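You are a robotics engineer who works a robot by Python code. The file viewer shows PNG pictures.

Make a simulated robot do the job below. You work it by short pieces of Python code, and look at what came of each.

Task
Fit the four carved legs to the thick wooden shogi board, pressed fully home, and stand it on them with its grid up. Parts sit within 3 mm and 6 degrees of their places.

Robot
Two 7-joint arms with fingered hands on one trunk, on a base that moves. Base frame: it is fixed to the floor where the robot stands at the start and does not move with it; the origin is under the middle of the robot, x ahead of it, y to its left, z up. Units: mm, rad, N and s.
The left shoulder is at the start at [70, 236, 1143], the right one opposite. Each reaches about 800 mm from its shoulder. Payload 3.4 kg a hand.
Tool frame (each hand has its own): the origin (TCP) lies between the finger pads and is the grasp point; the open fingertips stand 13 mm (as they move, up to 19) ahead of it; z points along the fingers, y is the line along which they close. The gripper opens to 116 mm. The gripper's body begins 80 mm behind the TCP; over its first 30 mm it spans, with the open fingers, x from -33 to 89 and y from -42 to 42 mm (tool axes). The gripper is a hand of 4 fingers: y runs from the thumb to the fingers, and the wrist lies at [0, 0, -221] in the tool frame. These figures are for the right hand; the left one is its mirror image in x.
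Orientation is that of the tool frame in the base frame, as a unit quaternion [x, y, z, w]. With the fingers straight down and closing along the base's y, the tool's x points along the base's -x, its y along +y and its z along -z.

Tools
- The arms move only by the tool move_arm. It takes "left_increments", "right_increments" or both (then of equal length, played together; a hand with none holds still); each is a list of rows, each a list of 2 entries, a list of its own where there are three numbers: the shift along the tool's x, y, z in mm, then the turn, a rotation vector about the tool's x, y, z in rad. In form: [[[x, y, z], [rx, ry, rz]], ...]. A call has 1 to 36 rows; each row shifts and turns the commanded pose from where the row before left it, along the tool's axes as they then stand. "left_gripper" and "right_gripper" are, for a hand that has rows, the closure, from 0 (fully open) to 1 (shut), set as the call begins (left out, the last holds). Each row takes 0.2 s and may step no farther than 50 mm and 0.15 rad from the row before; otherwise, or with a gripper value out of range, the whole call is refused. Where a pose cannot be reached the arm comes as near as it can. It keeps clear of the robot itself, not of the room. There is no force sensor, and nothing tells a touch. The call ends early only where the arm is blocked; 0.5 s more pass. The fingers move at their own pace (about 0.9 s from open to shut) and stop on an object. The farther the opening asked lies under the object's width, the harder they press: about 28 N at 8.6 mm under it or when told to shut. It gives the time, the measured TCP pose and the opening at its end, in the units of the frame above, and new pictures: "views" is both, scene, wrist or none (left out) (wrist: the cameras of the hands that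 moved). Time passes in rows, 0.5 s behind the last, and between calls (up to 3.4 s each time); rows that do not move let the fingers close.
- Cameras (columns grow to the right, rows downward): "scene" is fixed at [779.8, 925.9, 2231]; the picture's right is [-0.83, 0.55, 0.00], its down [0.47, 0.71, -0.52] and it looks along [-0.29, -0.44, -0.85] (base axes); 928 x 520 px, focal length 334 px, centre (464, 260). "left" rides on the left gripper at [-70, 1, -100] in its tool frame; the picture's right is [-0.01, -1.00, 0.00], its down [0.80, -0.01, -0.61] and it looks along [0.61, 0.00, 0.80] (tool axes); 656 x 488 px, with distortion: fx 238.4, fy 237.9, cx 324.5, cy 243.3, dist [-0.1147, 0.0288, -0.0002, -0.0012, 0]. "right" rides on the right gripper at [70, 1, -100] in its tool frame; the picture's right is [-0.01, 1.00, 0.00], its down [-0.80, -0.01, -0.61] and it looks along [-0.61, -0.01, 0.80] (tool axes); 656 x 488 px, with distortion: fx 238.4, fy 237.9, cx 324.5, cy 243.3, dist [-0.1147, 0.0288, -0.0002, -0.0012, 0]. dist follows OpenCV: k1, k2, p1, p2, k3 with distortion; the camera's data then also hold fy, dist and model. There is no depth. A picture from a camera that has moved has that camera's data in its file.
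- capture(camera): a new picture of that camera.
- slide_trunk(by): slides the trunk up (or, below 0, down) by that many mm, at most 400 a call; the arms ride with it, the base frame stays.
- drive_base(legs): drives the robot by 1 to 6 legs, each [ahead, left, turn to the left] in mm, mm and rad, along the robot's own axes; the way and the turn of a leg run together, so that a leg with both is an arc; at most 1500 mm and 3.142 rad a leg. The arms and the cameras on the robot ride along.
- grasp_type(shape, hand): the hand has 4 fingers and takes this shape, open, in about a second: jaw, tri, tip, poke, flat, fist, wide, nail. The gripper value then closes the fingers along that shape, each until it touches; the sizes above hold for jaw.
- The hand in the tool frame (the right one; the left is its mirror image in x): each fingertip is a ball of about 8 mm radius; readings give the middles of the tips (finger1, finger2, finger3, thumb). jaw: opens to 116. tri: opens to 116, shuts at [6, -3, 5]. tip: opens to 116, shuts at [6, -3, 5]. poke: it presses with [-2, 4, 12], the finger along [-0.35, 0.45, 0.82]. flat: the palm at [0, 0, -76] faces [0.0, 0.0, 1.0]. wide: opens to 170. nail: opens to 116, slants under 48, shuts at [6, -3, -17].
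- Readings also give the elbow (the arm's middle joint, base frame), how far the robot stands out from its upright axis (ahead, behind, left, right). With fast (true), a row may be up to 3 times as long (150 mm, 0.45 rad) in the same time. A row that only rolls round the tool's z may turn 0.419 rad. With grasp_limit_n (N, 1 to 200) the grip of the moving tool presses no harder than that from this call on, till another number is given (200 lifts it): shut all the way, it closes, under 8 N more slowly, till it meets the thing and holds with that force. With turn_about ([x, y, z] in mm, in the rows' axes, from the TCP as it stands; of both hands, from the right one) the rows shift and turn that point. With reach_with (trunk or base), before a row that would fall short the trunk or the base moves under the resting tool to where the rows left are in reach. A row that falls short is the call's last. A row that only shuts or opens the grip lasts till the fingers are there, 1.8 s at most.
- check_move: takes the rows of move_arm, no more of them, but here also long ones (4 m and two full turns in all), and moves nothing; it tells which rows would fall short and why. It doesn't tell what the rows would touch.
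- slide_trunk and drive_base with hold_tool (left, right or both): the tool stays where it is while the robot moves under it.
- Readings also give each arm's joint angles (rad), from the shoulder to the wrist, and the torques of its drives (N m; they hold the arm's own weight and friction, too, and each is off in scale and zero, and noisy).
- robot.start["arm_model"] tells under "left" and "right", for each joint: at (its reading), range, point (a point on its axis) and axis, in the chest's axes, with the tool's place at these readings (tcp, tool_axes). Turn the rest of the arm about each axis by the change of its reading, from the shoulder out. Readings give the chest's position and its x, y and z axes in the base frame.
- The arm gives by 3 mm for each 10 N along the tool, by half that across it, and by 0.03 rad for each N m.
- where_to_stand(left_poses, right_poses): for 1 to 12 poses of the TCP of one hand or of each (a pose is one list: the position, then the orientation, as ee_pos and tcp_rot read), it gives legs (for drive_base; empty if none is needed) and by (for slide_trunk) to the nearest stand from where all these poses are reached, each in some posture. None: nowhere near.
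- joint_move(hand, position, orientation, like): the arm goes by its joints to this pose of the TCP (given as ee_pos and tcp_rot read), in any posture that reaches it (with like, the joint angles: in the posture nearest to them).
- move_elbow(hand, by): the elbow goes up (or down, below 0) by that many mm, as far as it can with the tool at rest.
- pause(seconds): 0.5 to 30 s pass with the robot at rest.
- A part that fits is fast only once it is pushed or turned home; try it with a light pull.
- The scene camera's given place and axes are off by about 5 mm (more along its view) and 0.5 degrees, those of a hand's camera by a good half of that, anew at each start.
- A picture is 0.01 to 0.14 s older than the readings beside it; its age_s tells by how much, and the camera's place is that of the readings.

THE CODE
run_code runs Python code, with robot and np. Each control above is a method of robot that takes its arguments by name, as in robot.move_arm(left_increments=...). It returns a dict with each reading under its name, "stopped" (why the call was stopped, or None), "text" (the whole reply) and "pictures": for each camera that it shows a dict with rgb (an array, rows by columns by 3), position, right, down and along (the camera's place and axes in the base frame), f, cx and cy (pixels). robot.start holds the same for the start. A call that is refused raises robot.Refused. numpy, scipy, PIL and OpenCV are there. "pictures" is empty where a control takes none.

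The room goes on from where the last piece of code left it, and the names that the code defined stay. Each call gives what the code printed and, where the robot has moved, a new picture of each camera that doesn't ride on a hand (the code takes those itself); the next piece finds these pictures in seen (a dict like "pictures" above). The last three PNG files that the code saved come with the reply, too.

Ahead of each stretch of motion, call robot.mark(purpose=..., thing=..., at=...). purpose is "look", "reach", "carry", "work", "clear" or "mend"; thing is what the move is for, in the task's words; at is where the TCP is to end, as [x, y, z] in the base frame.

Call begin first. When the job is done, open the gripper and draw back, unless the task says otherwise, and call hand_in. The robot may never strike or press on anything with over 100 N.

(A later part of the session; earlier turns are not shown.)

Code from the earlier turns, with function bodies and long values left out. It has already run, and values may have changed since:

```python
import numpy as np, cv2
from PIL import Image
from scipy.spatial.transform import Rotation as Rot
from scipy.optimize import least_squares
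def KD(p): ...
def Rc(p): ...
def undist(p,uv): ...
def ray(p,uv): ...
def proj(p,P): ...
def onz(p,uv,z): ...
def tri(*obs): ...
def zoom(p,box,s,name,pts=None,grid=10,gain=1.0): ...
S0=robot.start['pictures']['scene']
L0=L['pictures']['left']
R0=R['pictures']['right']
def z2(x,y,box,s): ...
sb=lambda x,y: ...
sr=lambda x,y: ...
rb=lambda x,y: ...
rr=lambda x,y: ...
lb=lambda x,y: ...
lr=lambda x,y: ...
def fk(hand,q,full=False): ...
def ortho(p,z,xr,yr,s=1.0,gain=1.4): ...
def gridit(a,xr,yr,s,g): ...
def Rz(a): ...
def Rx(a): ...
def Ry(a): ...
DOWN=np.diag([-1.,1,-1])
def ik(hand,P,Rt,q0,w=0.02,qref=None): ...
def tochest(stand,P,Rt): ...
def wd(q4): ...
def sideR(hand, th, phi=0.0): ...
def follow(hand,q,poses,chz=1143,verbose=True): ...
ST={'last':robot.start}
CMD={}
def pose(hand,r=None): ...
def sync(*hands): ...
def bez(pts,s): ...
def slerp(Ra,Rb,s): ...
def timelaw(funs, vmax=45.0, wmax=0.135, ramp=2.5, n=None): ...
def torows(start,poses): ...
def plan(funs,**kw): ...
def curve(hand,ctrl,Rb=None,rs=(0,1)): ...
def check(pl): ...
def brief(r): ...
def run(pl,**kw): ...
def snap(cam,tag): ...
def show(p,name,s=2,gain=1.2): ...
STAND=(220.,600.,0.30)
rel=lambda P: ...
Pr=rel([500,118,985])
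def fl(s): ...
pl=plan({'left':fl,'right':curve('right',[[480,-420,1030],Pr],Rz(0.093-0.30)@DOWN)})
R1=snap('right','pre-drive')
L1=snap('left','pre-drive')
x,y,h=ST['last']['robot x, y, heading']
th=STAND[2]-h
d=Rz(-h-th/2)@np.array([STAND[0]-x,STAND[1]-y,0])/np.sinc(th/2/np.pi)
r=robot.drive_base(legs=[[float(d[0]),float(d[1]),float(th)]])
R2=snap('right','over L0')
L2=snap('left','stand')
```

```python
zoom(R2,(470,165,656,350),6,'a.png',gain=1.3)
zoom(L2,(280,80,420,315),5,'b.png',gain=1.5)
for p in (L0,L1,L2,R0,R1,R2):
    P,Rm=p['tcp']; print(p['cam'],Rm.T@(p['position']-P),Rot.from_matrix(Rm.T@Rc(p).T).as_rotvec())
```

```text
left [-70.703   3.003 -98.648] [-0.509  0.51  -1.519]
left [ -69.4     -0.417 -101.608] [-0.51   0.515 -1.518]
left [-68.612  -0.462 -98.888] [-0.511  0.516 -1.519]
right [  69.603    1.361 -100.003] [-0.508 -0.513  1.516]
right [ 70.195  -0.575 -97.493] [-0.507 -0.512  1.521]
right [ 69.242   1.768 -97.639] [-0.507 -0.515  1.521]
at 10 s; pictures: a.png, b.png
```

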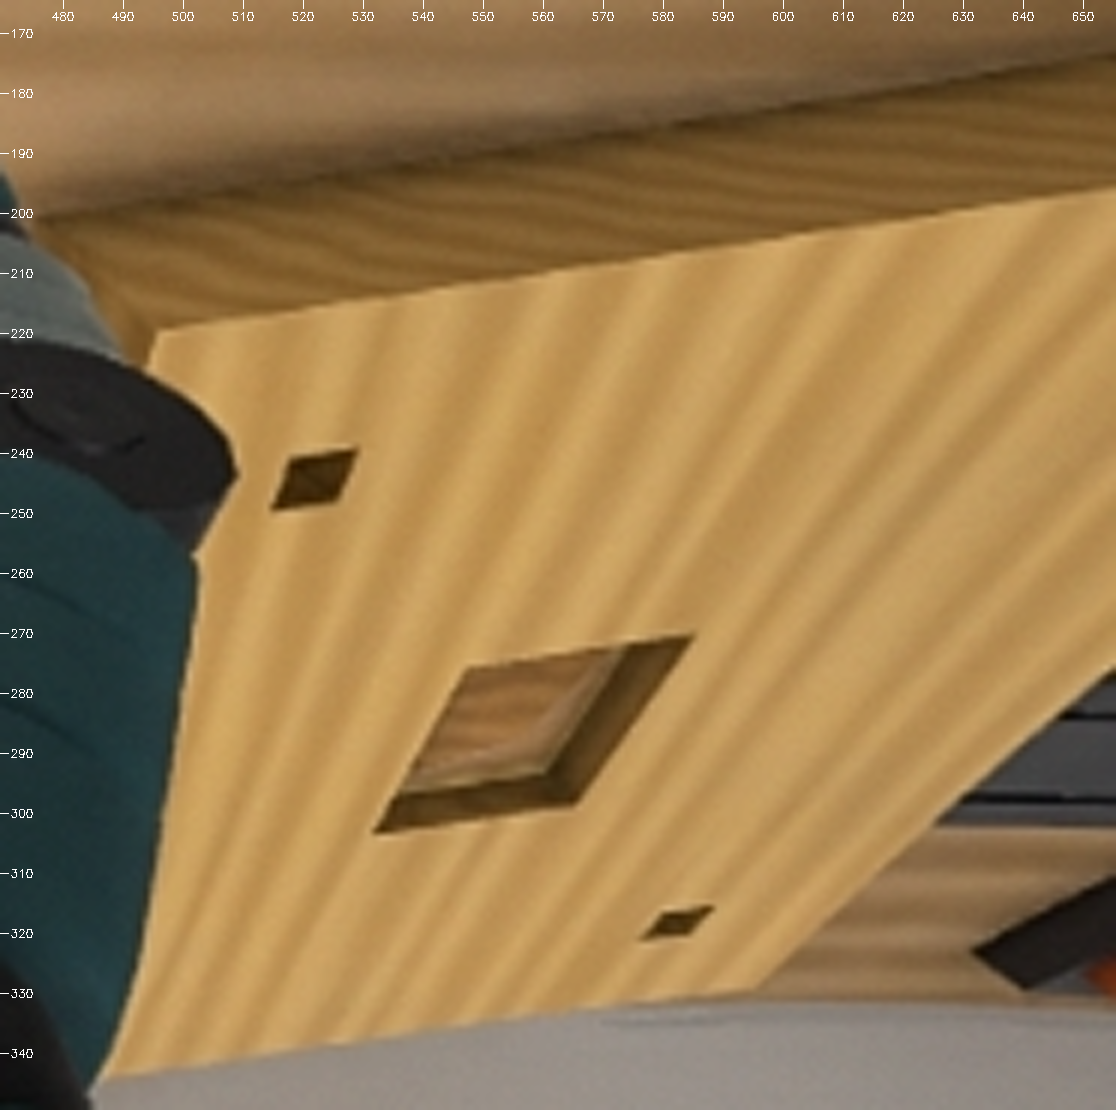

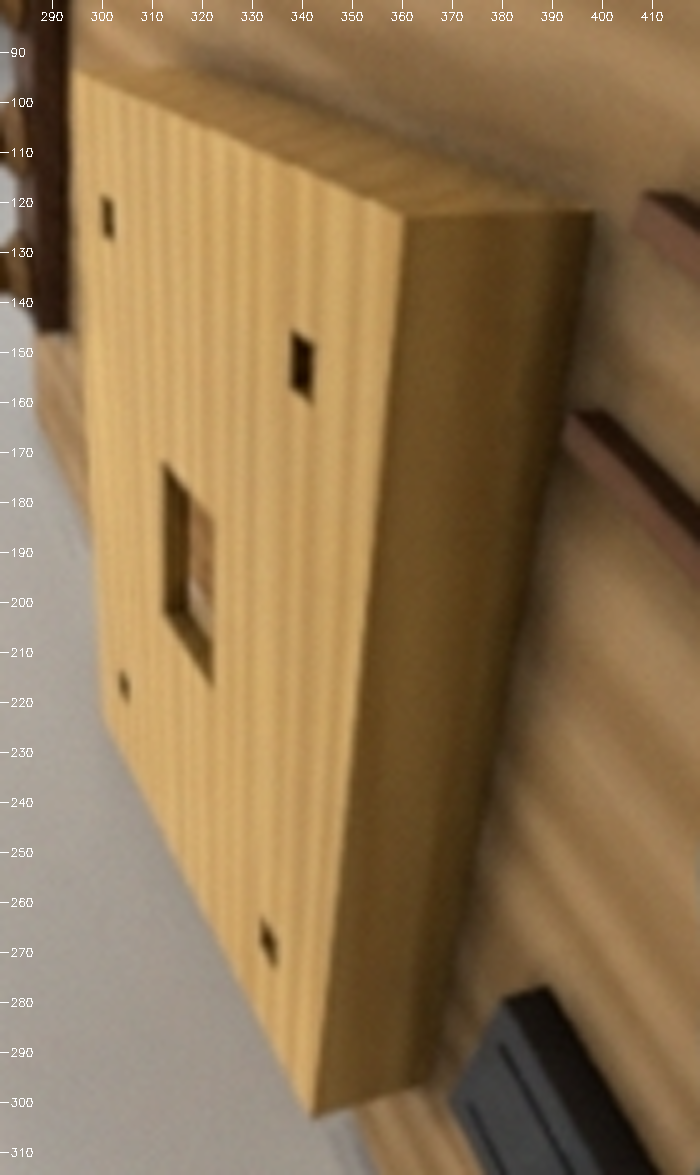

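```python
MOUNT0={'right':(np.array([70,1,-99.7]),Rot.from_rotvec([-0.5073,-0.5133,1.5193]).as_matrix()),
        'left':(np.array([-70,1,-99.9]),Rot.from_rotvec([-0.510,0.5137,-1.5187]).as_matrix())}
S0['cam']='scene'; S0['tag']='start'
def tcp_est(p):
    # blend of the TCP reading and the camera reading
    P,Rm=p['tcp']; t,Rmc=MOUNT0[p['cam']]
    R2_=Rc(p).T@Rmc.T; Rb=slerp(Rm,R2_,0.5)
    return 0.5*(P+p['position']-Rb@t),Rb
def campose(p,mount,d):
    if p['cam']=='scene':
        return p['position']+mount[:3],Rot.from_rotvec(mount[3:]).as_matrix()@Rc(p).T
    if 'te' not in p: p['te']=tcp_est(p)
    P,Rm=p['te']; P=P+d[:3]; Rm=Rot.from_rotvec(d[3:]).as_matrix()@Rm
    t,Rmc=MOUNT0[p['cam']]
    return P+Rm@(t+mount[:3]),Rm@Rot.from_rotvec(mount[3:]).as_matrix()@Rmc
def withpose(p,o,Rw):
    q=dict(p); q['position']=o; q['right'],q['down'],q['along']=Rw.T; return q
G0=dict(zt=753,bx=696,by=591,byaw=0.297,bL=182,bW=166.5,bH=60,hx=126,hy=110,hs=9,ns=35,
        rx=660,ry=136,ryaw=0.093,rL=178,rW=31,rH=23,sp=95,lH=70,tcx=443,tcy=20)
def Bp(G,a,b,c=1): return np.array([G['bx'],G['by'],G['zt']])+Rz(G['byaw'])@[a,b,c*G['bH']]
def Kp(G,a,b,c): return np.array([G['rx'],G['ry'],G['zt']])+Rz(G['ryaw'])@[a,b,c]
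SG=dict(NR=(-1,-1),FR=(1,-1),FL=(1,1),NL=(-1,1))
def PT(G,n):
    k,s=n.split('.')
    if k in('c','cb','h','n','rt','rb'): a,b=SG[s]
    if k=='c': return Bp(G,a*G['bL'],b*G['bW'])
    if k=='cb': return Bp(G,a*G['bL'],b*G['bW'],0)
    if k=='h': return Bp(G,a*G['hx'],b*G['hy'])
    if k=='n': return Bp(G,a*G['ns'],b*G['ns'])
    if k=='rt': return Kp(G,a*G['rL'],b*G['rW'],G['rH'])
    if k=='rb': return Kp(G,a*G['rL'],b*G['rW'],0)
    if k=='top': return Kp(G,(int(s)-1.5)*G['sp'],0,G['rH']+G['lH'])
    if k=='t': return np.array([G['tcx'],G['tcy'],G['zt']])
r2b=lambda x,y:z2(x,y,(470,165),6); r2r=lambda x,y:z2(x,y,(280,95),8)
l2b=lambda x,y:z2(x,y,(280,80),5); l2r=lambda x,y:z2(x,y,(245,10),9); l1r=lambda x,y:z2(x,y,(340,265),11)
OBS=[(S0,{'c.NR':sb(543,69),'c.FR':sb(59,587),'c.FL':sb(541,1063),'c.NL':sb(1018,459),'h.NR':sb(551,206),'h.FR':sb(217,572),'h.FL':sb(535,877),'h.NL':sb(864,468),
   'top.0':sr(848,215),'top.1':sr(648,345),'top.2':sr(438,485),'top.3':sr(222,628),'t.c':sr(917,70),'rb.FL':sr(236,843),'rb.NL':sr(987,340)}),
 (R0,{'c.NR':rb(341,413),'cb.NR':rb(218,333),'c.FR':rb(138,1140),'c.FL':rb(985,982),'h.NR':rb(485,529),'h.FR':rb(298,1035),'h.FL':rb(882,920),
   'n.NR':rb(638,687),'n.NL':rb(873,639),'n.FL':rb(762,808),'n.FR':rb(557,849),'top.0':rr(308,435),'top.1':rr(275,777),'top.2':rr(248,1035),'top.3':rr(226,1225),
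   'rt.NL':rr(359,187),'rb.NL':rr(336,166),'rt.NR':rr(116,187),'rt.FR':rr(110,1144),'t.c':(322.3,102)}),
 (L0,{'c.NL':lb(253,359),'rt.NL':lr(202,592),'rb.NL':lr(120,588),'rt.NR':lr(523,577),'t.c':lr(603,851)}),
 (L1,{'rt.NR':l1r(590,210),'rb.NR':l1r(722,170),'top.0':l1r(218,690)}),
 (R2,{'c.NR':r2b(158,331),'c.FL':r2b(757,989),'h.NR':r2b(314,479),'h.FL':r2b(677,923),'n.NR':r2b(467,668),'n.NL':r2b(696,633),'n.FL':r2b(579,804),'n.FR':r2b(371,835),
   'rt.NR':r2r(97,256),'rt.NL':r2r(492,255),'rb.NR':r2r(108,224),'rb.NL':r2r(486,227),'top.0':r2r(288,657),'top.1':r2r(285,1228),'t.c':(234.3,77.3)}),
 (L2,{'c.NR':l2b(75,70),'c.NL':l2b(404,216),'cb.NL':l2b(594,211),'c.FL':l2b(313,1118),'c.FR':l2b(104,722),'h.NR':l2b(108,218),'h.NL':l2b(302,366),'h.FR':l2b(124,686),'h.FL':l2b(268,941),
   'n.NR':l2b(163,459),'n.FL':l2b(214,690),'rt.NR':l2r(320,128),'rb.NL':l2r(442,150),'rb.FL':l2r(440,1230)})]
GK=list(G0)
def unpack(x):
    G=dict(zip(GK,x[:len(GK)])); i=len(GK)
    M={c:x[i+6*k:i+6*k+6] for k,c in enumerate(('scene','left','right'))}; i+=18
    return G,M,x[i:].reshape(-1,6)
def res1(x):
    G,M,D=unpack(x); out=[]
    for (p,ob),d in zip(OBS,D):
        q=withpose(p,*campose(p,M[p['cam']],d))
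        out.append((proj(q,np.array([PT(G,n) for n in ob]))-np.array(list(ob.values()))).ravel()/0.4)
        out.append(d/np.r_[[1.0]*3,[0.002]*3])
    out+= [M['scene']/np.r_[[6]*3,[.008]*3],M['left']/np.r_[[2.5]*3,[.005]*3],M['right']/np.r_[[2.5]*3,[.005]*3],[(G['hs']-9)]]
    return np.concatenate(out)
x0=np.r_[[G0[k] for k in GK],np.zeros(18+6*len(OBS))]
s=least_squares(res1,x0,loss='soft_l1',x_scale='jac'); G,M,D=unpack(s.x)
print({k:round(v,3) for k,v in G.items()}); print(M); print(D)
for (p,ob),d in zip(OBS,D):
    q=withpose(p,*campose(p,M[p['cam']],d)); print(p['cam'],p['tag'],{n:np.round(proj(q,PT(G,n))-uv,1).tolist() for n,uv in ob.items()})
```

```text
{'zt': np.float64(757.747), 'bx': np.float64(697.056), 'by': np.float64(591.562), 'byaw': np.float64(0.286), 'bL': np.float64(181.422), 'bW': np.float64(166.628), 'bH': np.float64(56.712), 'hx': np.float64(125.734), 'hy': np.float64(110.044), 'hs': np.float64(9.0), 'ns': np.float64(36.897), 'rx': np.float64(664.613), 'ry': np.float64(134.476), 'ryaw': np.float64(0.087), 'rL': np.float64(178.55), 'rW': np.float64(29.966), 'rH': np.float64(23.171), 'sp': np.float64(94.672), 'lH': np.float64(70.833), 'tcx': np.float64(442.646), 'tcy': np.float64(17.269)}
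{'scene': array([ 0.721,  0.118, -9.195,  0.005, -0.002, -0.004]), 'left': array([-1.309, -1.012, -0.824,  0.002,  0.005, -0.001]), 'right': array([-0.2  , -2.523, -4.559,  0.   ,  0.005,  0.001])}
[[-0.     0.    -0.     0.    -0.    -0.   ]
 [ 0.401  0.09  -0.151  0.    -0.001  0.001]
 [ 0.049  0.293  0.236 -0.     0.    -0.001]
 [-0.087  0.022  0.176 -0.     0.     0.   ]
 [-0.312 -0.448  0.578 -0.     0.001 -0.001]
 [-0.057  0.013 -0.779  0.     0.     0.001]]
scene start {'c.NR': [-0.0, 0.2], 'c.FR': [-0.1, -0.2], 'c.FL': [0.4, -0.0], 'c.NL': [-0.2, -0.2], 'h.NR': [-0.1, 0.1], 'h.FR': [-0.1, 0.0], 'h.FL': [0.0, -0.0], 'h.NL': [0.0, 0.2], 'top.0': [0.0, 0.4], 'top.1': [-0.1, 0.5], 'top.2': [-0.0, 0.1], 'top.3': [-0.2, -0.0], 't.c': [0.2, -0.1], 'rb.FL': [0.1, -0.4], 'rb.NL': [0.2, -0.3]}
right start {'c.NR': [0.1, 0.1], 'cb.NR': [-0.2, -0.2], 'c.FR': [0.0, 0.1], 'c.FL': [-0.4, 0.1], 'h.NR': [0.1, -0.1], 'h.FR': [0.1, -0.0], 'h.FL': [0.0, 0.0], 'n.NR': [-1.6, 1.1], 'n.NL': [0.7, 0.5], 'n.FL': [1.5, -1.2], 'n.FR': [-0.5, -0.7], 'top.0': [-0.4, -0.2], 'top.1': [-0.0, 0.1], 'top.2': [0.1, -0.4], 'top.3': [0.1, 0.2], 'rt.NL': [0.1, -0.4], 'rb.NL': [-0.3, -0.2], 'rt.NR': [1.3, 2.5], 'rt.FR': [-0.0, 0.0], 't.c': [0.0, 0.8]}
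left start {'c.NL': [-0.0, -0.1], 'rt.NL': [-0.3, 0.4], 'rb.NL': [-0.0, -0.1], 'rt.NR': [-0.0, -0.1], 't.c': [0.3, 0.1]}
left pre-drive {'rt.NR': [-0.2, -0.0], 'rb.NR': [0.1, -0.2], 'top.0': [0.1, 0.3]}
right over L0 {'c.NR': [-0.2, -0.1], 'c.FL': [-0.1, -0.3], 'h.NR': [0.1, 0.1], 'h.FL': [-0.0, 0.0], 'n.NR': [-1.8, 1.2], 'n.NL': [0.5, 1.0], 'n.FL': [1.3, -1.1], 'n.FR': [-0.2, -0.7], 'rt.NR': [-0.4, -0.5], 'rt.NL': [0.2, 0.1], 'rb.NR': [0.4, 0.1], 'rb.NL': [-0.1, 0.2], 'top.0': [-1.1, -0.0], 'top.1': [0.2, 0.5], 't.c': [0.2, -0.4]}
left stand {'c.NR': [-0.7, 0.1], 'c.NL': [0.2, 0.1], 'cb.NL': [-0.1, -0.3], 'c.FL': [-0.1, 0.2], 'c.FR': [-0.3, -1.6], 'h.NR': [0.1, 0.2], 'h.NL': [0.2, -0.0], 'h.FR': [0.2, -0.1], 'h.FL': [0.3, 0.3], 'n.NR': [-0.5, 0.7], 'n.FL': [0.2, -0.9], 'rt.NR': [0.3, -0.1], 'rb.NL': [-0.1, 0.6], 'rb.FL': [0.0, -0.5]}
at 10 s; pictures: none, as the robot has not moved
```

```python
def cal(p,d=None):
    return withpose(p,*campose(p,M[p['cam']],np.zeros(6) if d is None else d))
CP={id(p):cal(p,d) for (p,_),d in zip(OBS,D)}
ANG=np.pi/8+np.arange(8)*np.pi/4
def ring(h,a): return np.c_[np.cos(ANG)*a/np.cos(np.pi/8),np.sin(ANG)*a/np.cos(np.pi/8),np.full(8,h)]
def legpose(G,i): return Kp(G,(i-1.5)*G['sp'],0,G['rH']),Rz(G['ryaw'])
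def draw(p,box,s,name,lines,gain=1.5,col=(0,255,255),pts=None):
    zoom(p,box,s,name,gain=gain); a=np.array(Image.open(name))
    for ln in lines:
        ln=np.array(ln); ln=np.concatenate([np.linspace(u,v,6) for u,v in zip(ln[:-1],ln[1:])])
        uv=(proj(p,ln)-box[:2]+.5)*s-.5
        cv2.polylines(a,[np.round(uv*16).astype(np.int32)],False,col,1,cv2.LINE_AA,4)
    if pts is not None:
        for u in (np.reshape(pts,(-1,2))-box[:2]+.5)*s-.5: cv2.circle(a,(int(round(u[0])),int(round(u[1]))),1,(255,0,0),-1)
    Image.fromarray(a).save(name); return a
def leglines(o,Rm,prof): return [o+np.r_[ring(h,a),ring(h,a)[:1]]@Rm.T for h,a in prof]
prof=[(0,27),(4,27),(15,16),(32,28),(44,28),(60,21),(70,13)]
o,Rm=legpose(G,0); print(o)
a=draw(CP[id(L1)],(345,285,420,350),10,'a.png',leglines(o,Rm,prof))
b=draw(CP[id(R2)],(280,125,355,200),10,'b.png',leglines(o,Rm,prof))
c=draw(CP[id(L0)],(520,0,656,90),8,'c.png',leglines(o,Rm,prof))
```

```text
[523.144 122.119 780.918]
at 10 s; pictures: a.png, b.png, c.png
```

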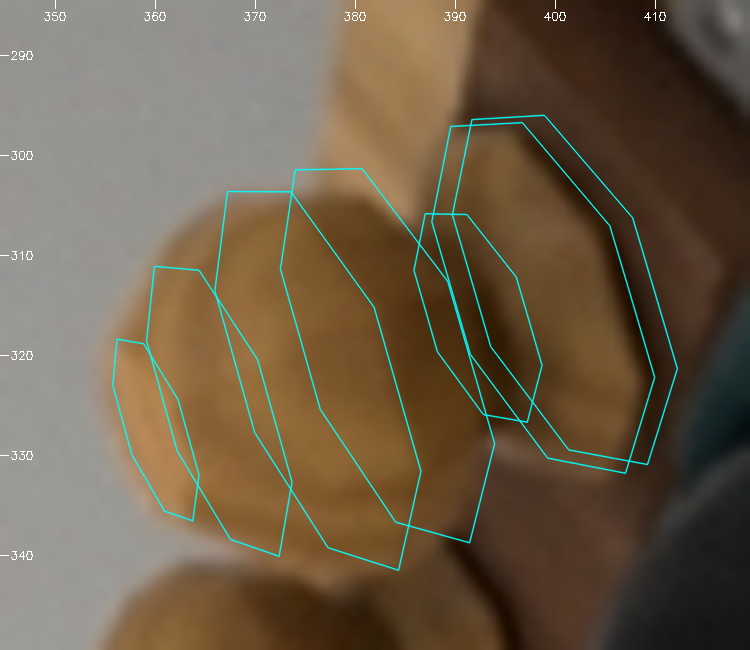

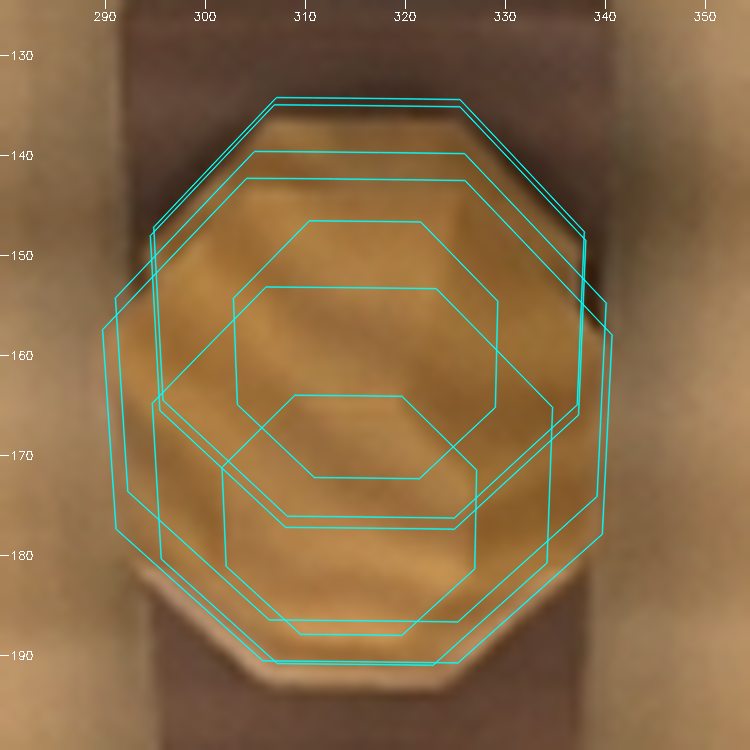

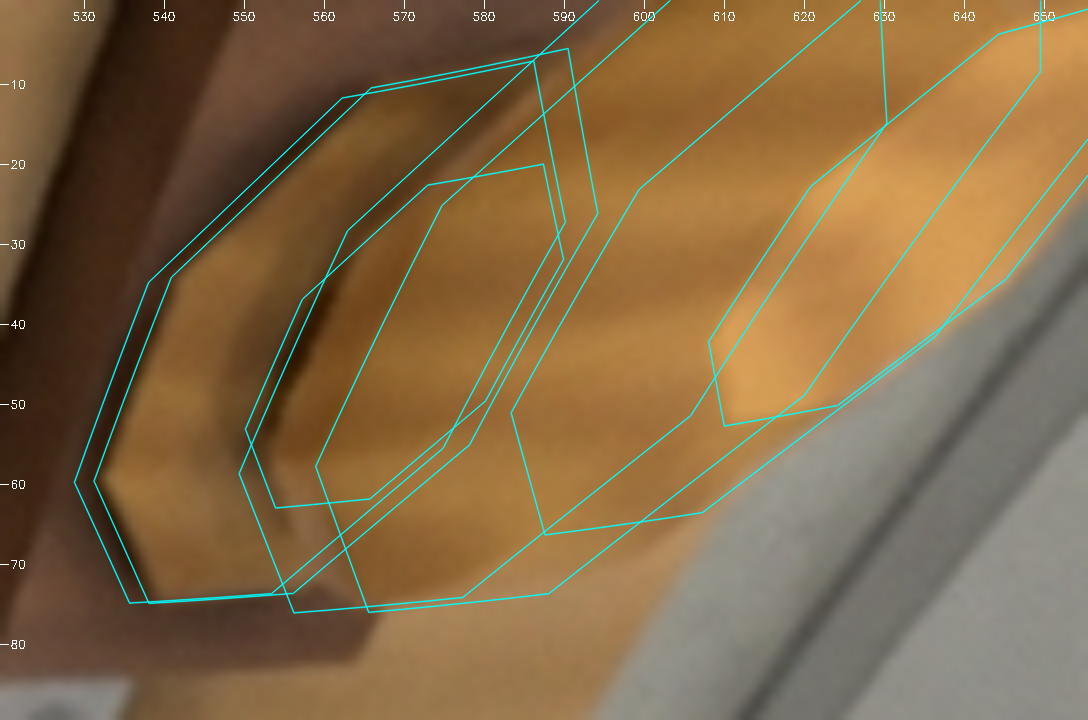

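```python
CMD['right']=(tcp_est(R2)[0],CMD['right'][1]); CMD['left']=(tcp_est(L2)[0],CMD['left'][1])
Rk=Rz(G['ryaw'])@DOWN
pl=plan({'right':curve('right',[[523.5,122,930],[523.5,122,880]],Rk)})
c=robot.check_move(right_increments=torows(CMD['right'],pl['right']+[(np.array([523.5,122,828]),Rk)])); print(c['text'])
if 'every row is in reach' in c['text']:
    robot.mark(purpose='reach',thing='first carved leg',at=[523,122,828])
    r=run(pl)
    R3=snap('right','pre L0'); L3=snap('left','pre L0'); show(R3,'a.png')
    print(tcp_est(R3)[0])
```

```text
every row is in reach
right fingertips at the last pose, as now bent (base frame): [[499.0, 187.0, 824.0], [537.0, 190.0, 824.0], [548.0, 59.0, 824.0], [510.0, 56.0, 824.0]]
t 11.5 stopped None
 left pos [431.6 885.8 934.4] err [-0.7  0.5 -0.3] rot err [-0.003 -0.     0.   ] w 116.0 q [ 0.83  1.79 -1.38  2.25  2.82 -0.94 -1.96]
 right pos [525.3 121.8 880.5] err [ 1.8 -0.2  0.5] rot err [0.002 0.    0.003] w 116.0 q [ 1.58  2.47 -1.7   2.09  1.5  -1.47 -1.72]
[524.988 121.274 879.711]
at 11 s; pictures: scene, a.png
```

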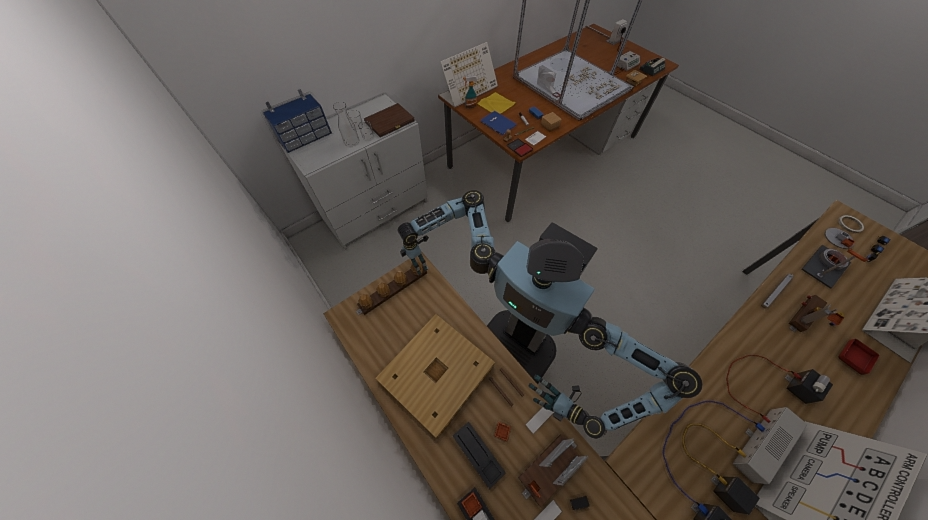

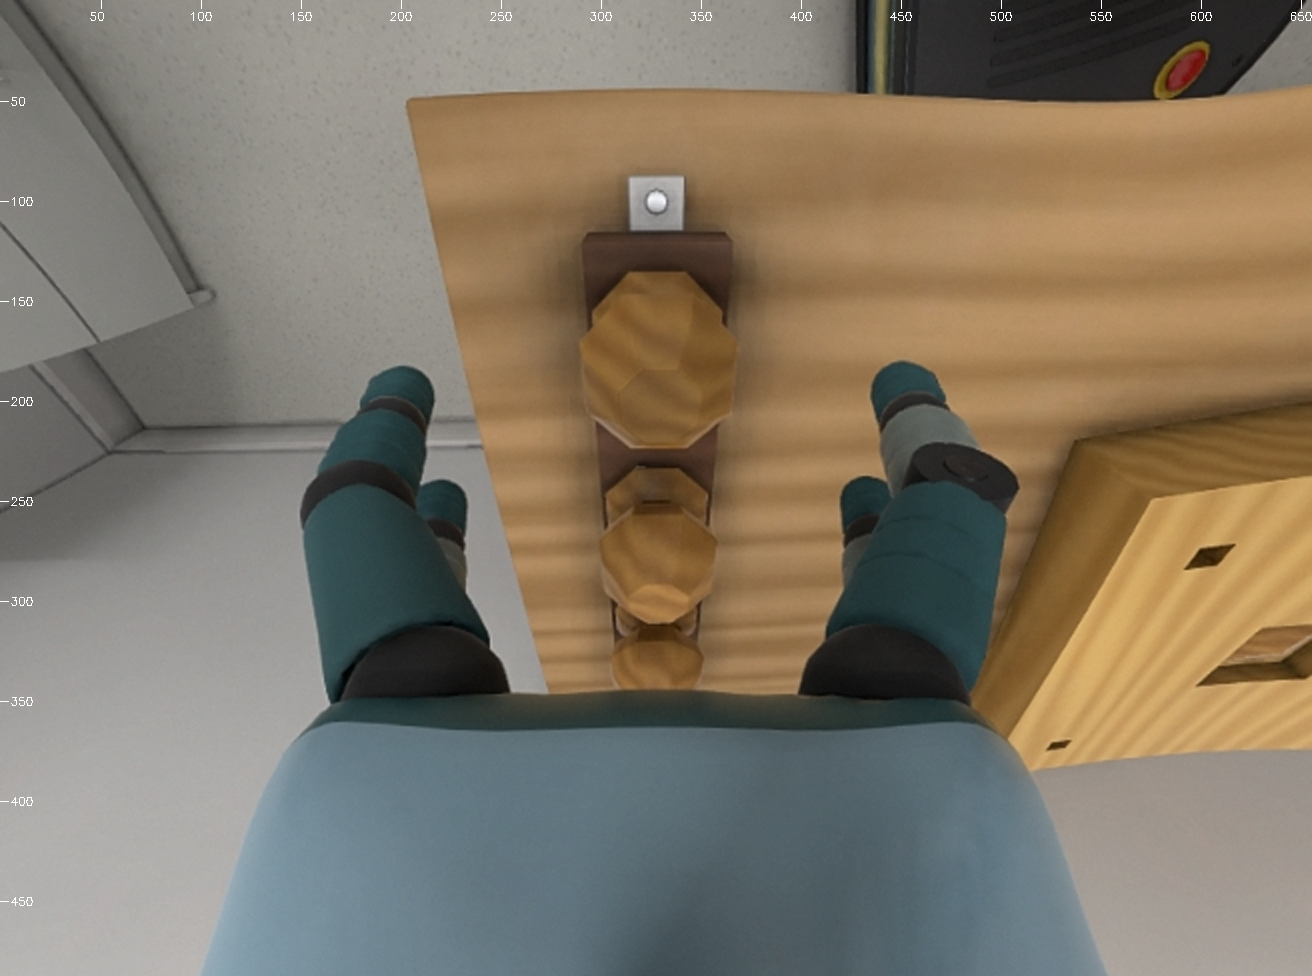

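```python
from scipy.ndimage import map_coordinates, gaussian_filter
from scipy.spatial import ConvexHull
def handmask(p):
    a=cv2.GaussianBlur(p['rgb'],(0,0),0.8).astype(float)
    if p['cam']=='scene': return np.zeros(a.shape[:2],bool)
    m=np.zeros(a.shape[:2],np.uint8)
    if p.get('poly') is not None: polys=p['poly']
    elif p['cam']=='right':
        polys=[[(100,488),(130,390),(164,350),(149,250),(178,190),(190,180),(210,180),(219,192),(214,237),(235,241),(236,295),(256,343),(397,343),(418,295),(418,241),(437,236),(433,190),(445,178),(465,180),(512,240),(488,350),(520,390),(556,488)]]
    else:
        polys=[[(82,488),(120,390),(153,366),(135,270),(128,240),(170,188),(185,177),(205,180),(213,195),(207,237),(229,241),(229,300),(250,358),(400,358),(419,300),(419,241),(439,238),(435,192),(448,180),(468,183),(513,255),(503,368),(535,395),(573,488)]]
    for q in polys: cv2.fillPoly(m,[np.array(q,np.int32)],1)
    return cv2.dilate(m,np.ones((7,7),np.uint8))>0
def findedge(p,uv,n,w=2.5):
    if 'fl' not in p: p['fl']=[p['rgb'][...,k].astype(float) for k in range(3)]
    t=np.c_[-n[:,1],n[:,0]]; ds=np.arange(-w-1,w+1.01,0.25)
    Q=uv[:,None,None,:]+ds[None,:,None,None]*n[:,None,None,:]+np.array([-.8,0,.8])[None,None,:,None]*t[:,None,None,:]
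    if 'sp' not in p:
        from scipy.ndimage import spline_filter
        p['sp']=[spline_filter(gaussian_filter(c,0.5),3) for c in p['fl']]
    prof=np.stack([map_coordinates(c,[Q[...,1],Q[...,0]],order=3,prefilter=False,mode='nearest').mean(2) for c in p['sp']],-1)
    g=np.linalg.norm(prof[:,4:]-prof[:,:-4],axis=2); dd=ds[2:-2]
    k=g.argmax(1); ok=(k>1)&(k<len(dd)-2); k=np.clip(k,1,len(dd)-2); i=np.arange(len(k))
    a,b,c=g[i,k-1],g[i,k],g[i,k+1]
    off=dd[k]+0.25*0.5*(a-c)/(a-2*b+c-1e-9)
    return uv+off[:,None]*n,b*ok
def normc(q,V):
    c=(V-q['position'])@np.array([q['right'],q['down'],q['along']]).T; return c[:,:2]/c[:,2:],c[:,2]
def hulledges(q,V):
    x,z=normc(q,V); h=ConvexHull(x).vertices; return list(zip(h,np.roll(h,-1)))
def inhull(q,V,P,marg):
    x,z=normc(q,V)
    if z.min()<5: return np.zeros(len(P),bool)
    eq=ConvexHull(x).equations; y,_=normc(q,P)
    return (y@eq[:,:2].T+eq[:,2]).max(1)<marg/q['f']
def detect(q,V,edges,occ=(),mask=None,w=2.5,thr=10,step=2.0,end=1.5,maxn=40):
    I=[];PP=[];UV=[];NN=[]
    H,W_=q['rgb'].shape[:2]
    for i,j in edges:
        ts=np.linspace(0,1,200); P=V[i]+ts[:,None]*(V[j]-V[i]); x,z=normc(q,P)
        good=(z>10)&((x**2).sum(1)<3.0)
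        if good.sum()<3: continue
        P=P[good]; uv=proj(q,P); sl=np.r_[0,np.cumsum(np.linalg.norm(np.diff(uv,axis=0),axis=1))]
        if sl[-1]<2*end+0.5: continue
        n=int(np.clip((sl[-1]-2*end)/step+1,1,maxn)); s_=np.linspace(end,sl[-1]-end,n) if n>1 else np.array([sl[-1]/2])
        k=np.clip(np.searchsorted(sl,s_),1,len(P)-1); tt=uv[k]-uv[k-1]; tt/=np.linalg.norm(tt,axis=1)[:,None]
        I+= [(i,j)]*n; PP.append(P[k]); UV.append(uv[k]); NN.append(np.c_[-tt[:,1],tt[:,0]])
    if not I: return np.zeros((0,2),int),np.zeros((0,2)),np.zeros((0,2))
    I=np.array(I);PP=np.concatenate(PP);UV=np.concatenate(UV);NN=np.concatenate(NN)
    ok=(UV[:,0]>4)&(UV[:,0]<W_-5)&(UV[:,1]>4)&(UV[:,1]<H-5)
    if mask is not None: ok&=~mask[np.clip(UV[:,1].round().astype(int),0,H-1),np.clip(UV[:,0].round().astype(int),0,W_-1)]
    for O in occ: ok&=~inhull(q,O,PP,3.0)
    I,UV,NN=I[ok],UV[ok],NN[ok]
    if len(I)==0: return I,UV,UV
    m,gm=findedge(q.get('src',q),UV,NN,w); ok=gm>thr
    return I[ok],undist(q,m[ok]),m[ok]
def eres(q,V,I,X):
    x,_=normc(q,V); a,b=x[I[:,0]],x[I[:,1]]; d=b-a
    return q['f']*((X[:,0]-a[:,0])*d[:,1]-(X[:,1]-a[:,1])*d[:,0])/np.linalg.norm(d,axis=1)
SQ=np.array([[-1,-1],[1,-1],[1,1],[-1,1.]])
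def boardloc(G):
    V=[np.c_[SQ*[G['bL'],G['bW']],np.zeros(4)]]
    for s_ in SQ: V.append(np.c_[s_*[G['hx'],G['hy']]+SQ*G['hs'],np.zeros(4)])
    V.append(np.c_[SQ*[G['nx'],G['ny']],np.zeros(4)])
    V.append(np.c_[SQ*[G['bL'],G['bW']],np.full(4,-G['bH'])])
    return np.concatenate(V)
def boardV(G): return boardloc(G)@Rz(G['byaw']).T+[G['bx'],G['by'],G['zt']+G['bH']]
loop=lambda k:[(k+i,k+(i+1)%4) for i in range(4)]
BE=sum([loop(4*k) for k in range(6)],[])
def rackV(G): return np.array([Kp(G,a*G['rL'],b*G['rW'],c) for c in (G['rH'],0) for a,b in SQ])
def bulbloc(G): return np.concatenate([ring(G['h%d'%k],G['a%d'%k]) for k in range(1,6)])
def collarloc(G): return np.concatenate([ring(G['hc'],G['ac']),ring(G['hc']+10,16)])
G.update(nx=38.5,ny=35,hc=4,ac=26.5,h1=19,a1=15,h2=30,a2=25,h3=42,a3=28,h4=57,a4=24,h5=71,a5=13)
G.pop('ns'); G.pop('tcx'); G.pop('tcy'); G.pop('lH')
for i in range(4): G['lx%d'%i]=0.; G['ly%d'%i]=0.
def legO(G,i): return Kp(G,(i-1.5)*G['sp']+G['lx%d'%i],G['ly%d'%i],G['rH'])
def objects(G):
    O={'board':boardV(G),'rack':rackV(G)}; Rm=Rz(G['ryaw']); b=bulbloc(G)@Rm.T; c=collarloc(G)@Rm.T
    for i in range(4): o=legO(G,i); O['bulb%d'%i]=b+o; O['col%d'%i]=c+o
    return O
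def detect_all(p,q,O,w,legs=(0,1,2,3),extra=()):
    q['src']=p
    if 'mask' not in p: p['mask']=handmask(p)
    out={}; dist=lambda n:np.linalg.norm(O[n].mean(0)[:2]-q['position'][:2])
    out['board']=detect(q,O['board'],BE,occ=list(extra),mask=p['mask'],w=w,thr=14)
    if p['cam']=='scene': 
        return out
    allleg=[O[k+str(i)] for i in legs for k in('bulb','col')]
    out['rack']=detect(q,O['rack'],hulledges(q,O['rack']),occ=allleg+[O['board']]+list(extra),mask=p['mask'],w=w,thr=14,maxn=20) if normc(q,O['rack'])[1].min()>10 else detect(q,O['rack'],[])
    for i in legs:
        n='bulb%d'%i
        if normc(q,O[n])[1].min()<10: continue
        near=[O[k+str(j)] for j in legs if j!=i for k in('bulb','col') if dist('bulb%d'%j)<dist(n) or k=='bulb']
        out[n]=detect(q,O[n],hulledges(q,O[n]),occ=near+[O['col%d'%i]]+list(extra),mask=p['mask'],w=w,thr=9,end=0.8)
        c='col%d'%i; e=[(a,b) for a,b in hulledges(q,O[c]) if a<8 and b<8]
        out[c]=detect(q,O[c],e,occ=near+[O[n]]+list(extra),mask=p['mask'],w=w,thr=12)
    return out
# fingertip outlines
TIPS=np.array([[19,66,5],[-19,66,5],[-19,-66,5],[19,-66,5.]])
def tipobs(p,mount,rad=8.3):
    t,Rmc=MOUNT0[p['cam']]; q=withpose(p,t+mount[:3],Rot.from_rotvec(mount[3:]).as_matrix()@Rmc); out=[]
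    for k,c in enumerate(TIPS):
        d=c-q['position']; L_=np.linalg.norm(d); d=d/L_
        e1=np.array([0,0,1.]); e1=e1-d*(e1@d); e1/=np.linalg.norm(e1); e2=np.cross(d,e1)
        an=np.linspace(-1.25,1.25,13); dirs=np.cos(an)[:,None]*e1+np.sin(an)[:,None]*e2
        uv=proj(q,c+rad*dirs); n=proj(q,c+(rad+.5)*dirs)-uv; n/=np.linalg.norm(n,axis=1)[:,None]
        m,gm=findedge(p,uv,n,5); ok=gm>20
        x=np.c_[undist(p,m[ok]),np.ones(ok.sum())]; out.append((x/np.linalg.norm(x,axis=1)[:,None],m[ok]))
    return out
for p,n in ((R3,'a.png'),(L0,'b.png')):
    to=tipobs(p,M[p['cam']]); draw(p,(160,165,490,275),4,n,[],pts=np.concatenate([m for _,m in to]))
```

```text
at 11 s; pictures: a.png, b.png
```

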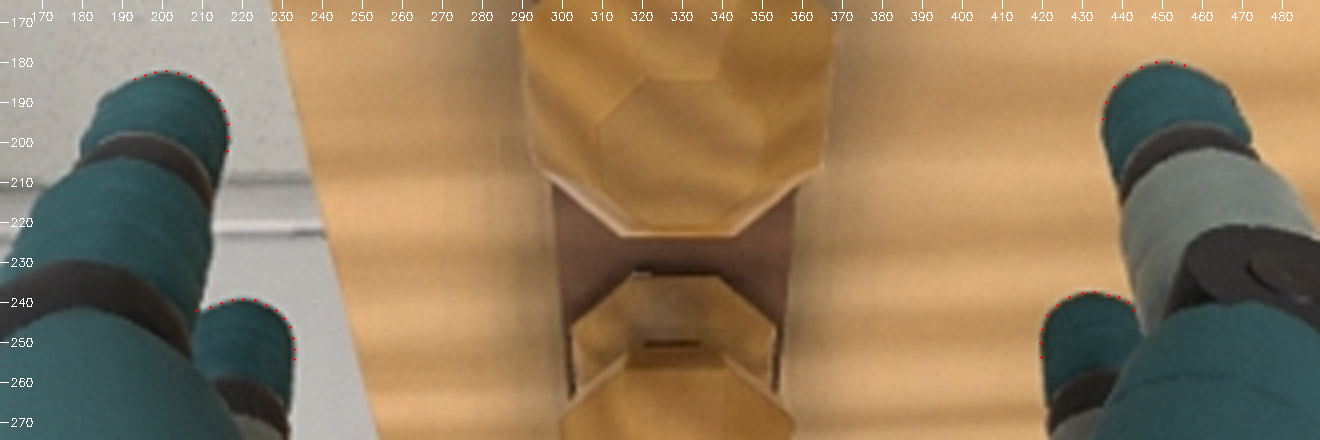

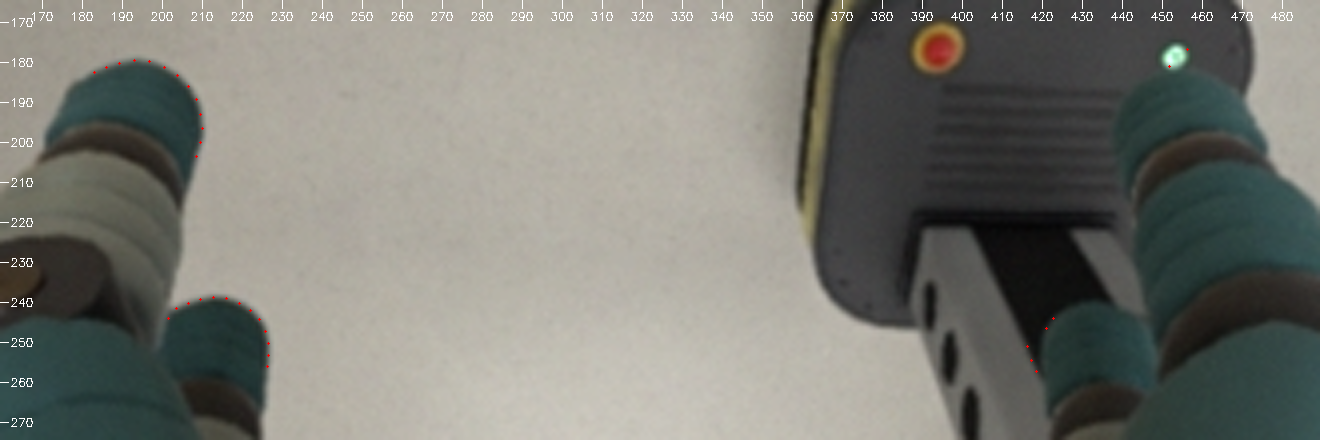

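```python
TO={'right':tipobs(R3,M['right']),'left':tipobs(L2,M['left'])}
G['trad']=8.3; G['tz']=0.
DD={id(p):d for (p,_),d in zip(OBS,D)}
def tipres(cam,mount,G):
    t,Rmc=MOUNT0[cam]; o=t+mount[:3]; Rw=Rot.from_rotvec(mount[3:]).as_matrix()@Rmc; out=[]
    for c,(x,_) in zip(TIPS,TO[cam]):
        d=c+[0,0,G['tz']]-o; out.append(np.linalg.norm(np.cross(x@Rw.T,d),axis=1)-G['trad'])
    return np.concatenate(out)
def bundle(pics,G,M,fixed=(),iters=(3.5,2.5,2.0),legs=None,prior=None):
    G=dict(G); M={k:v.copy() for k,v in M.items()}; keys=[k for k in G if k not in fixed]; Gp=dict(G)
    pri={'h1':3,'a1':3,'h2':4,'a2':3,'h3':4,'a3':3,'h4':4,'a4':3,'h5':3,'a5':1,'hc':3,'trad':.6,'tz':.7,'bH':1.5}
    for i in range(4): pri['lx%d'%i]=.5; pri['ly%d'%i]=.5
    ref=dict(Gp); ref.update({k:0 for k in pri if k[0]=='l'}); ref.update(trad=8.2,tz=0)
    for w in iters:
        O=objects(G); det=[]
        for p in pics:
            d=DD.setdefault(id(p),np.zeros(6)); q=withpose(p,*campose(p,M[p['cam']],d))
            det.append(detect_all(p,q,O,w,legs=p.get('legs',(0,1,2,3))))
        def un(x):
            g=dict(G); g.update(zip(keys,x)); i=len(keys)
            return g,{c:x[i+6*k:i+6*k+6] for k,c in enumerate(('scene','left','right'))},x[i+18:].reshape(-1,6)
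        def f(x,parts=False):
            g,m,D=un(x); O=objects(g); out=[]; info=[]
            for p,d,dt in zip(pics,D,det):
                q=withpose(p,*campose(p,m[p['cam']],d))
                for n,(I,X,_) in dt.items():
                    if len(I):
                        e=eres(q,O[n],I,X); out.append(e/(0.35 if n=='board' else 0.6)); info.append((p['tag'],p['cam'],n,len(e),round(float(np.median(np.abs(e))),2)))
            for p,ob in OBS[:6]:
                if any(p is u for u in pics):
                    q=withpose(p,*campose(p,m[p['cam']],D[[u is p for u in pics].index(True)]))
                    for n in ob:
                        if n[:2] in('cb','rb'): out.append((proj(q,PT(g,n))-ob[n])/0.3)
            out+=[tipres(c,m[c],g)/0.5 for c in('left','right')]
            e=np.concatenate(out); e=np.sign(e)*np.sqrt(np.log1p(e**2))
            pr=[(D/np.r_[[0.8]*3,[0.0015]*3]).ravel(),m['scene']/np.r_[[6]*3,[.008]*3],m['left']/np.r_[[2.5]*3,[.005]*3],m['right']/np.r_[[2.5]*3,[.005]*3],[(g[k]-ref[k])/v for k,v in pri.items()]]
            return info if parts else np.concatenate([e]+pr)
        x0=np.r_[[G[k] for k in keys],M['scene'],M['left'],M['right'],np.concatenate([DD[id(p)] for p in pics])]
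        s=least_squares(f,x0,x_scale='jac',max_nfev=12); G,M,D=un(s.x)
        for p,d in zip(pics,D): DD[id(p)]=d.copy()
    return G,M,det,f(s.x,True)
import time; t0=time.time()
pics=[S0,R0,L0,L1,R2,L2,R3]
G,M,det,info=bundle(pics,G,M); print(time.time()-t0)
print({k:round(float(v),3) for k,v in G.items()}); print(M); print(np.array([DD[id(p)] for p in pics])); print([i for i in info if i[2] in('board','rack','bulb0','col0')])
def cal(p): return withpose(p,*campose(p,M[p['cam']],DD.get(id(p),np.zeros(6))))
gprof=lambda G:[(G['hc'],G['ac'])]+[(G['h%d'%k],G['a%d'%k]) for k in range(1,6)]
allp=lambda dt:np.concatenate([v[2] for v in dt.values()])
ll=lambda G,legs:sum([leglines(legO(G,i),Rz(G['ryaw']),gprof(G)) for i in legs],[])
draw(cal(R3),(270,105,390,320),6,'a.png',ll(G,(0,1)),pts=allp(det[6]))
draw(cal(L1),(345,275,420,360),10,'b.png',ll(G,(0,)),pts=allp(det[3]))
V=boardV(G); draw(cal(L2),(245,10,420,315),4,'c.png',[V[list(e)] for e in BE]+ll(G,range(4)),pts=allp(det[5]));
```

```text
56.29880166053772
{'zt': 759.425, 'bx': 696.842, 'by': 592.352, 'byaw': 0.285, 'bL': 182.015, 'bW': 166.662, 'bH': 57.07, 'hx': 126.085, 'hy': 110.061, 'hs': 9.188, 'rx': 664.548, 'ry': 135.353, 'ryaw': 0.084, 'rL': 179.799, 'rW': 29.97, 'rH': 23.565, 'sp': 94.844, 'nx': 39.912, 'ny': 34.951, 'hc': 6.02, 'ac': 26.955, 'h1': 20.348, 'a1': 13.557, 'h2': 31.321, 'a2': 23.811, 'h3': 41.732, 'a3': 27.511, 'h4': 54.568, 'a4': 24.91, 'h5': 69.575, 'a5': 13.697, 'lx0': 0.055, 'ly0': -0.171, 'lx1': 0.1, 'ly1': -0.023, 'lx2': 0.074, 'ly2': 0.029, 'lx3': 0.064, 'ly3': -0.036, 'trad': 7.81, 'tz': 0.54}
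{'scene': array([ 2.898,  0.862, -5.792,  0.005, -0.001, -0.006]), 'left': array([-1.344, -0.494, -1.684,  0.002,  0.005, -0.   ]), 'right': array([ 2.513, -0.649, -6.827,  0.002,  0.001,  0.003])}
[[ 0.    -0.    -0.     0.    -0.    -0.   ]
 [-0.06   0.132 -0.583  0.001 -0.     0.001]
 [-0.316 -0.075  1.325  0.     0.001 -0.   ]
 [-0.147 -0.285  0.085  0.     0.    -0.   ]
 [ 0.06   0.025 -0.314 -0.     0.001 -0.001]
 [-0.181  0.096 -0.381 -0.     0.001  0.   ]
 [ 0.594  0.092 -0.029 -0.     0.     0.   ]]
[('start', 'scene', 'board', 208, 0.05), ('start', 'right', 'board', 213, 0.08), ('start', 'right', 'rack', 45, 0.14), ('start', 'right', 'bulb0', 29, 0.2), ('start', 'right', 'col0', 21, 0.15), ('start', 'left', 'board', 74, 0.07), ('start', 'left', 'rack', 33, 0.15), ('start', 'left', 'bulb0', 31, 0.14), ('start', 'left', 'col0', 44, 0.1), ('pre-drive', 'left', 'rack', 15, 0.12), ('pre-drive', 'left', 'bulb0', 30, 0.27), ('pre-drive', 'left', 'col0', 13, 0.13), ('over L0', 'right', 'board', 174, 0.08), ('over L0', 'right', 'rack', 28, 0.19), ('over L0', 'right', 'bulb0', 35, 0.15), ('over L0', 'right', 'col0', 25, 0.06), ('stand', 'left', 'board', 199, 0.14), ('stand', 'left', 'rack', 21, 0.09), ('stand', 'left', 'bulb0', 22, 0.38), ('stand', 'left', 'col0', 9, 0.07), ('pre L0', 'right', 'board', 182, 0.07), ('pre L0', 'right', 'rack', 31, 0.13), ('pre L0', 'right', 'bulb0', 63, 0.13), ('pre L0', 'right', 'col0', 42, 0.09)]
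at 11 s; pictures: a.png, b.png, c.png
```

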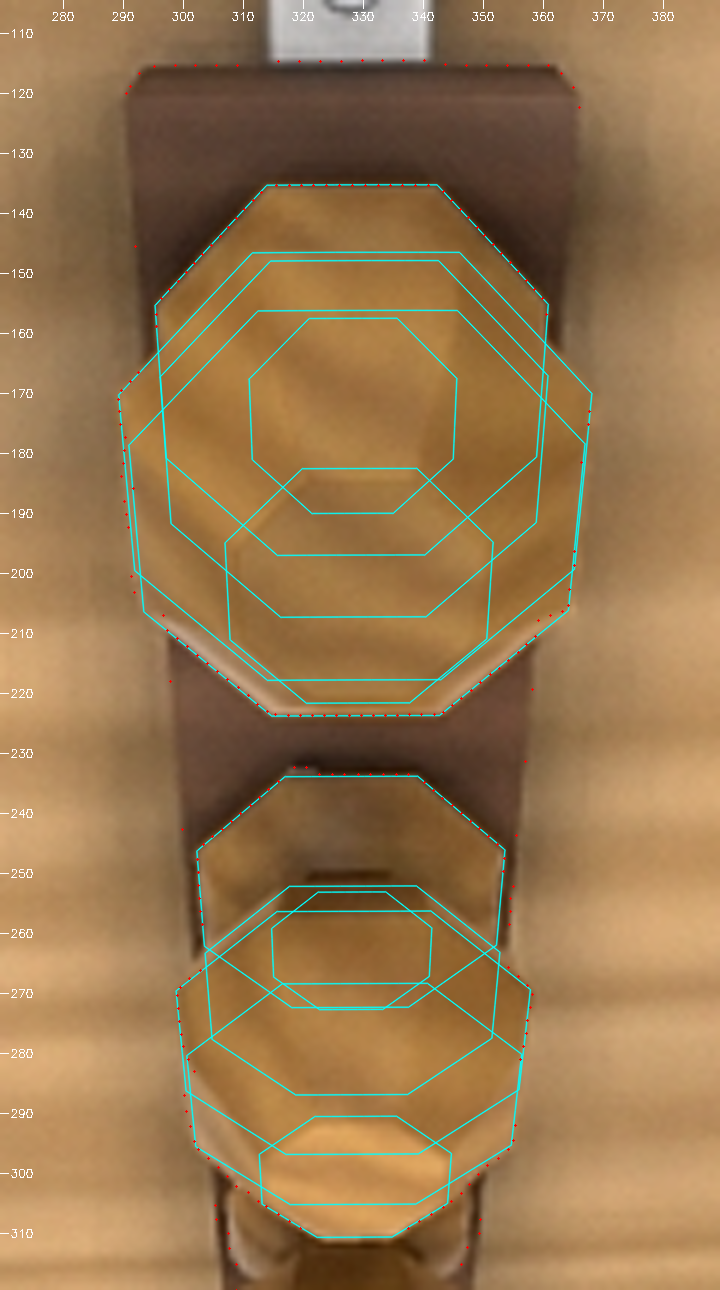

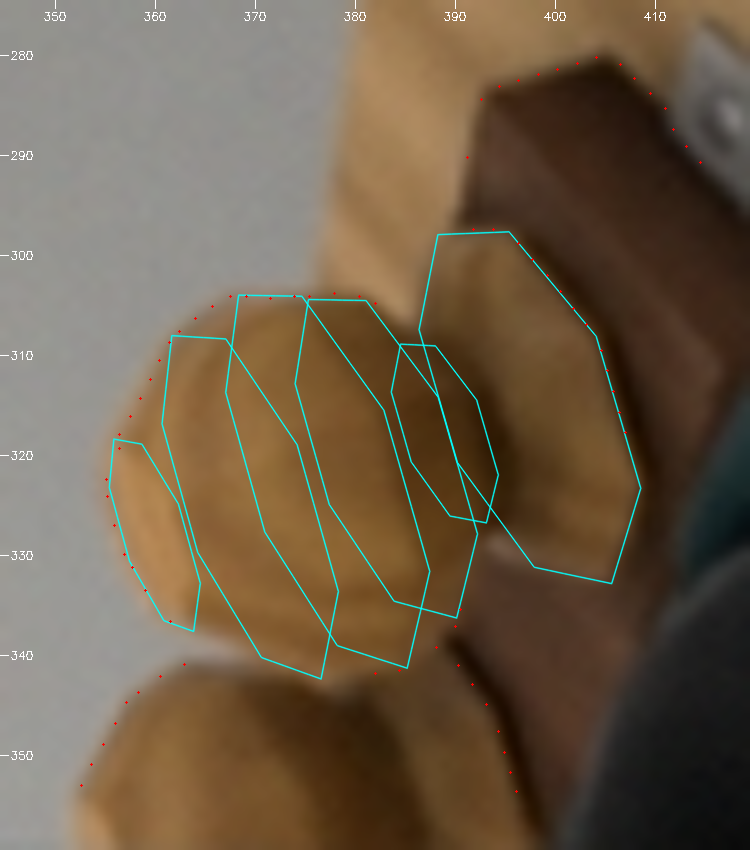

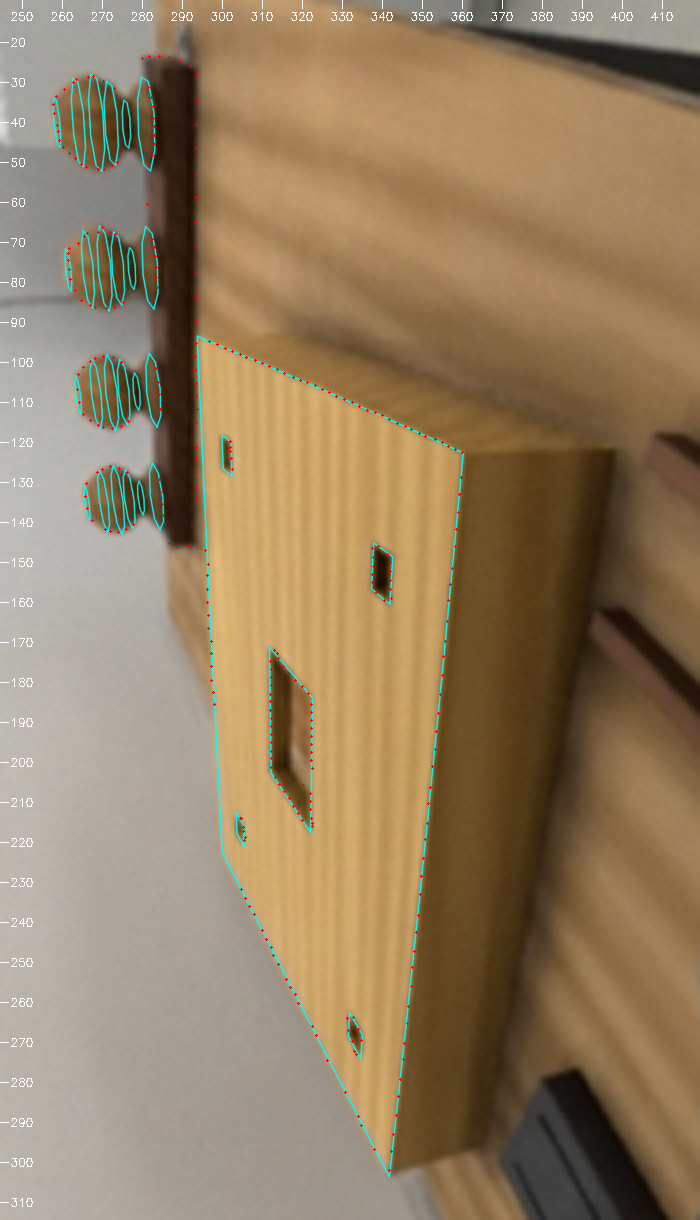

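```python
def truetcp(p):
    d=DD.get(id(p),np.zeros(6)); P,Rm=p['te']; return P+d[:3],Rot.from_rotvec(d[3:]).as_matrix()@Rm
P,Rm=truetcp(R3); print(P,Rot.from_matrix(Rm@CMD['right'][1].T).as_rotvec())
CMD['right']=(P,slerp(CMD['right'][1],Rm,0.5))
Rk=Rz(G['ryaw'])@DOWN
HG=51.0
tg=legO(G,0)+[0,0,HG]; print(tg)
robot.mark(purpose='reach',thing='first carved leg',at=tg.round().tolist())
r=run(plan({'right':curve('right',[[tg[0],tg[1],P[2]-15],tg],Rk)},vmax=25),right_gripper=0.3)
R4=snap('right','at L0 open')
def hold(hand,n=1): return {hand:[CMD[hand]]*n}
r=run(hold('right'),right_gripper=1.0)
print(r['right_fingertips'],r['right_joint torques'])
R5=snap('right','L0 gripped'); L5=snap('left','L0 gripped')
zoom(R4,(170,100,490,370),3,'a.png',gain=1.4,grid=20); zoom(R5,(170,100,490,370),3,'b.png',gain=1.4,grid=20)
```

```text
[525.582 121.366 879.683] [0.002 0.001 0.004]
[522.85 123.29 833.99]
t 12.9 stopped None
 left pos [431.3 885.7 934.5] err [-1.   0.4 -0.2] rot err [-0.003  0.002  0.001] w 116.0 q [ 0.83  1.79 -1.38  2.26  2.82 -0.94 -1.95]
 right pos [521.3 123.5 835.7] err [-1.5  0.2  1.7] rot err [ 0.002  0.002 -0.002] w 80.9 q [ 1.59  2.45 -1.84  2.07  1.44 -1.35 -1.71]
t 15.1 stopped None
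 left pos [431.4 885.8 934.4] err [-0.9  0.5 -0.3] rot err [-0.003  0.002  0.001] w 116.0 q [ 0.83  1.79 -1.38  2.26  2.82 -0.94 -1.95]
 right pos [521.2 124.  835.4] err [-1.6  0.7  1.4] rot err [ 0.002  0.    -0.002] w 37.4 q [ 1.59  2.46 -1.84  2.08  1.43 -1.35 -1.71]
[[19.2, 25.5, 4.1], [-18.6, 28.5, 4.3], [-19.2, -27.0, 4.1], [20.2, -23.3, 3.1]] [-2.79, 0.07, 5.81, 0.81, -0.03, -0.1, -0.06]
at 15 s; pictures: scene, a.png, b.png
```

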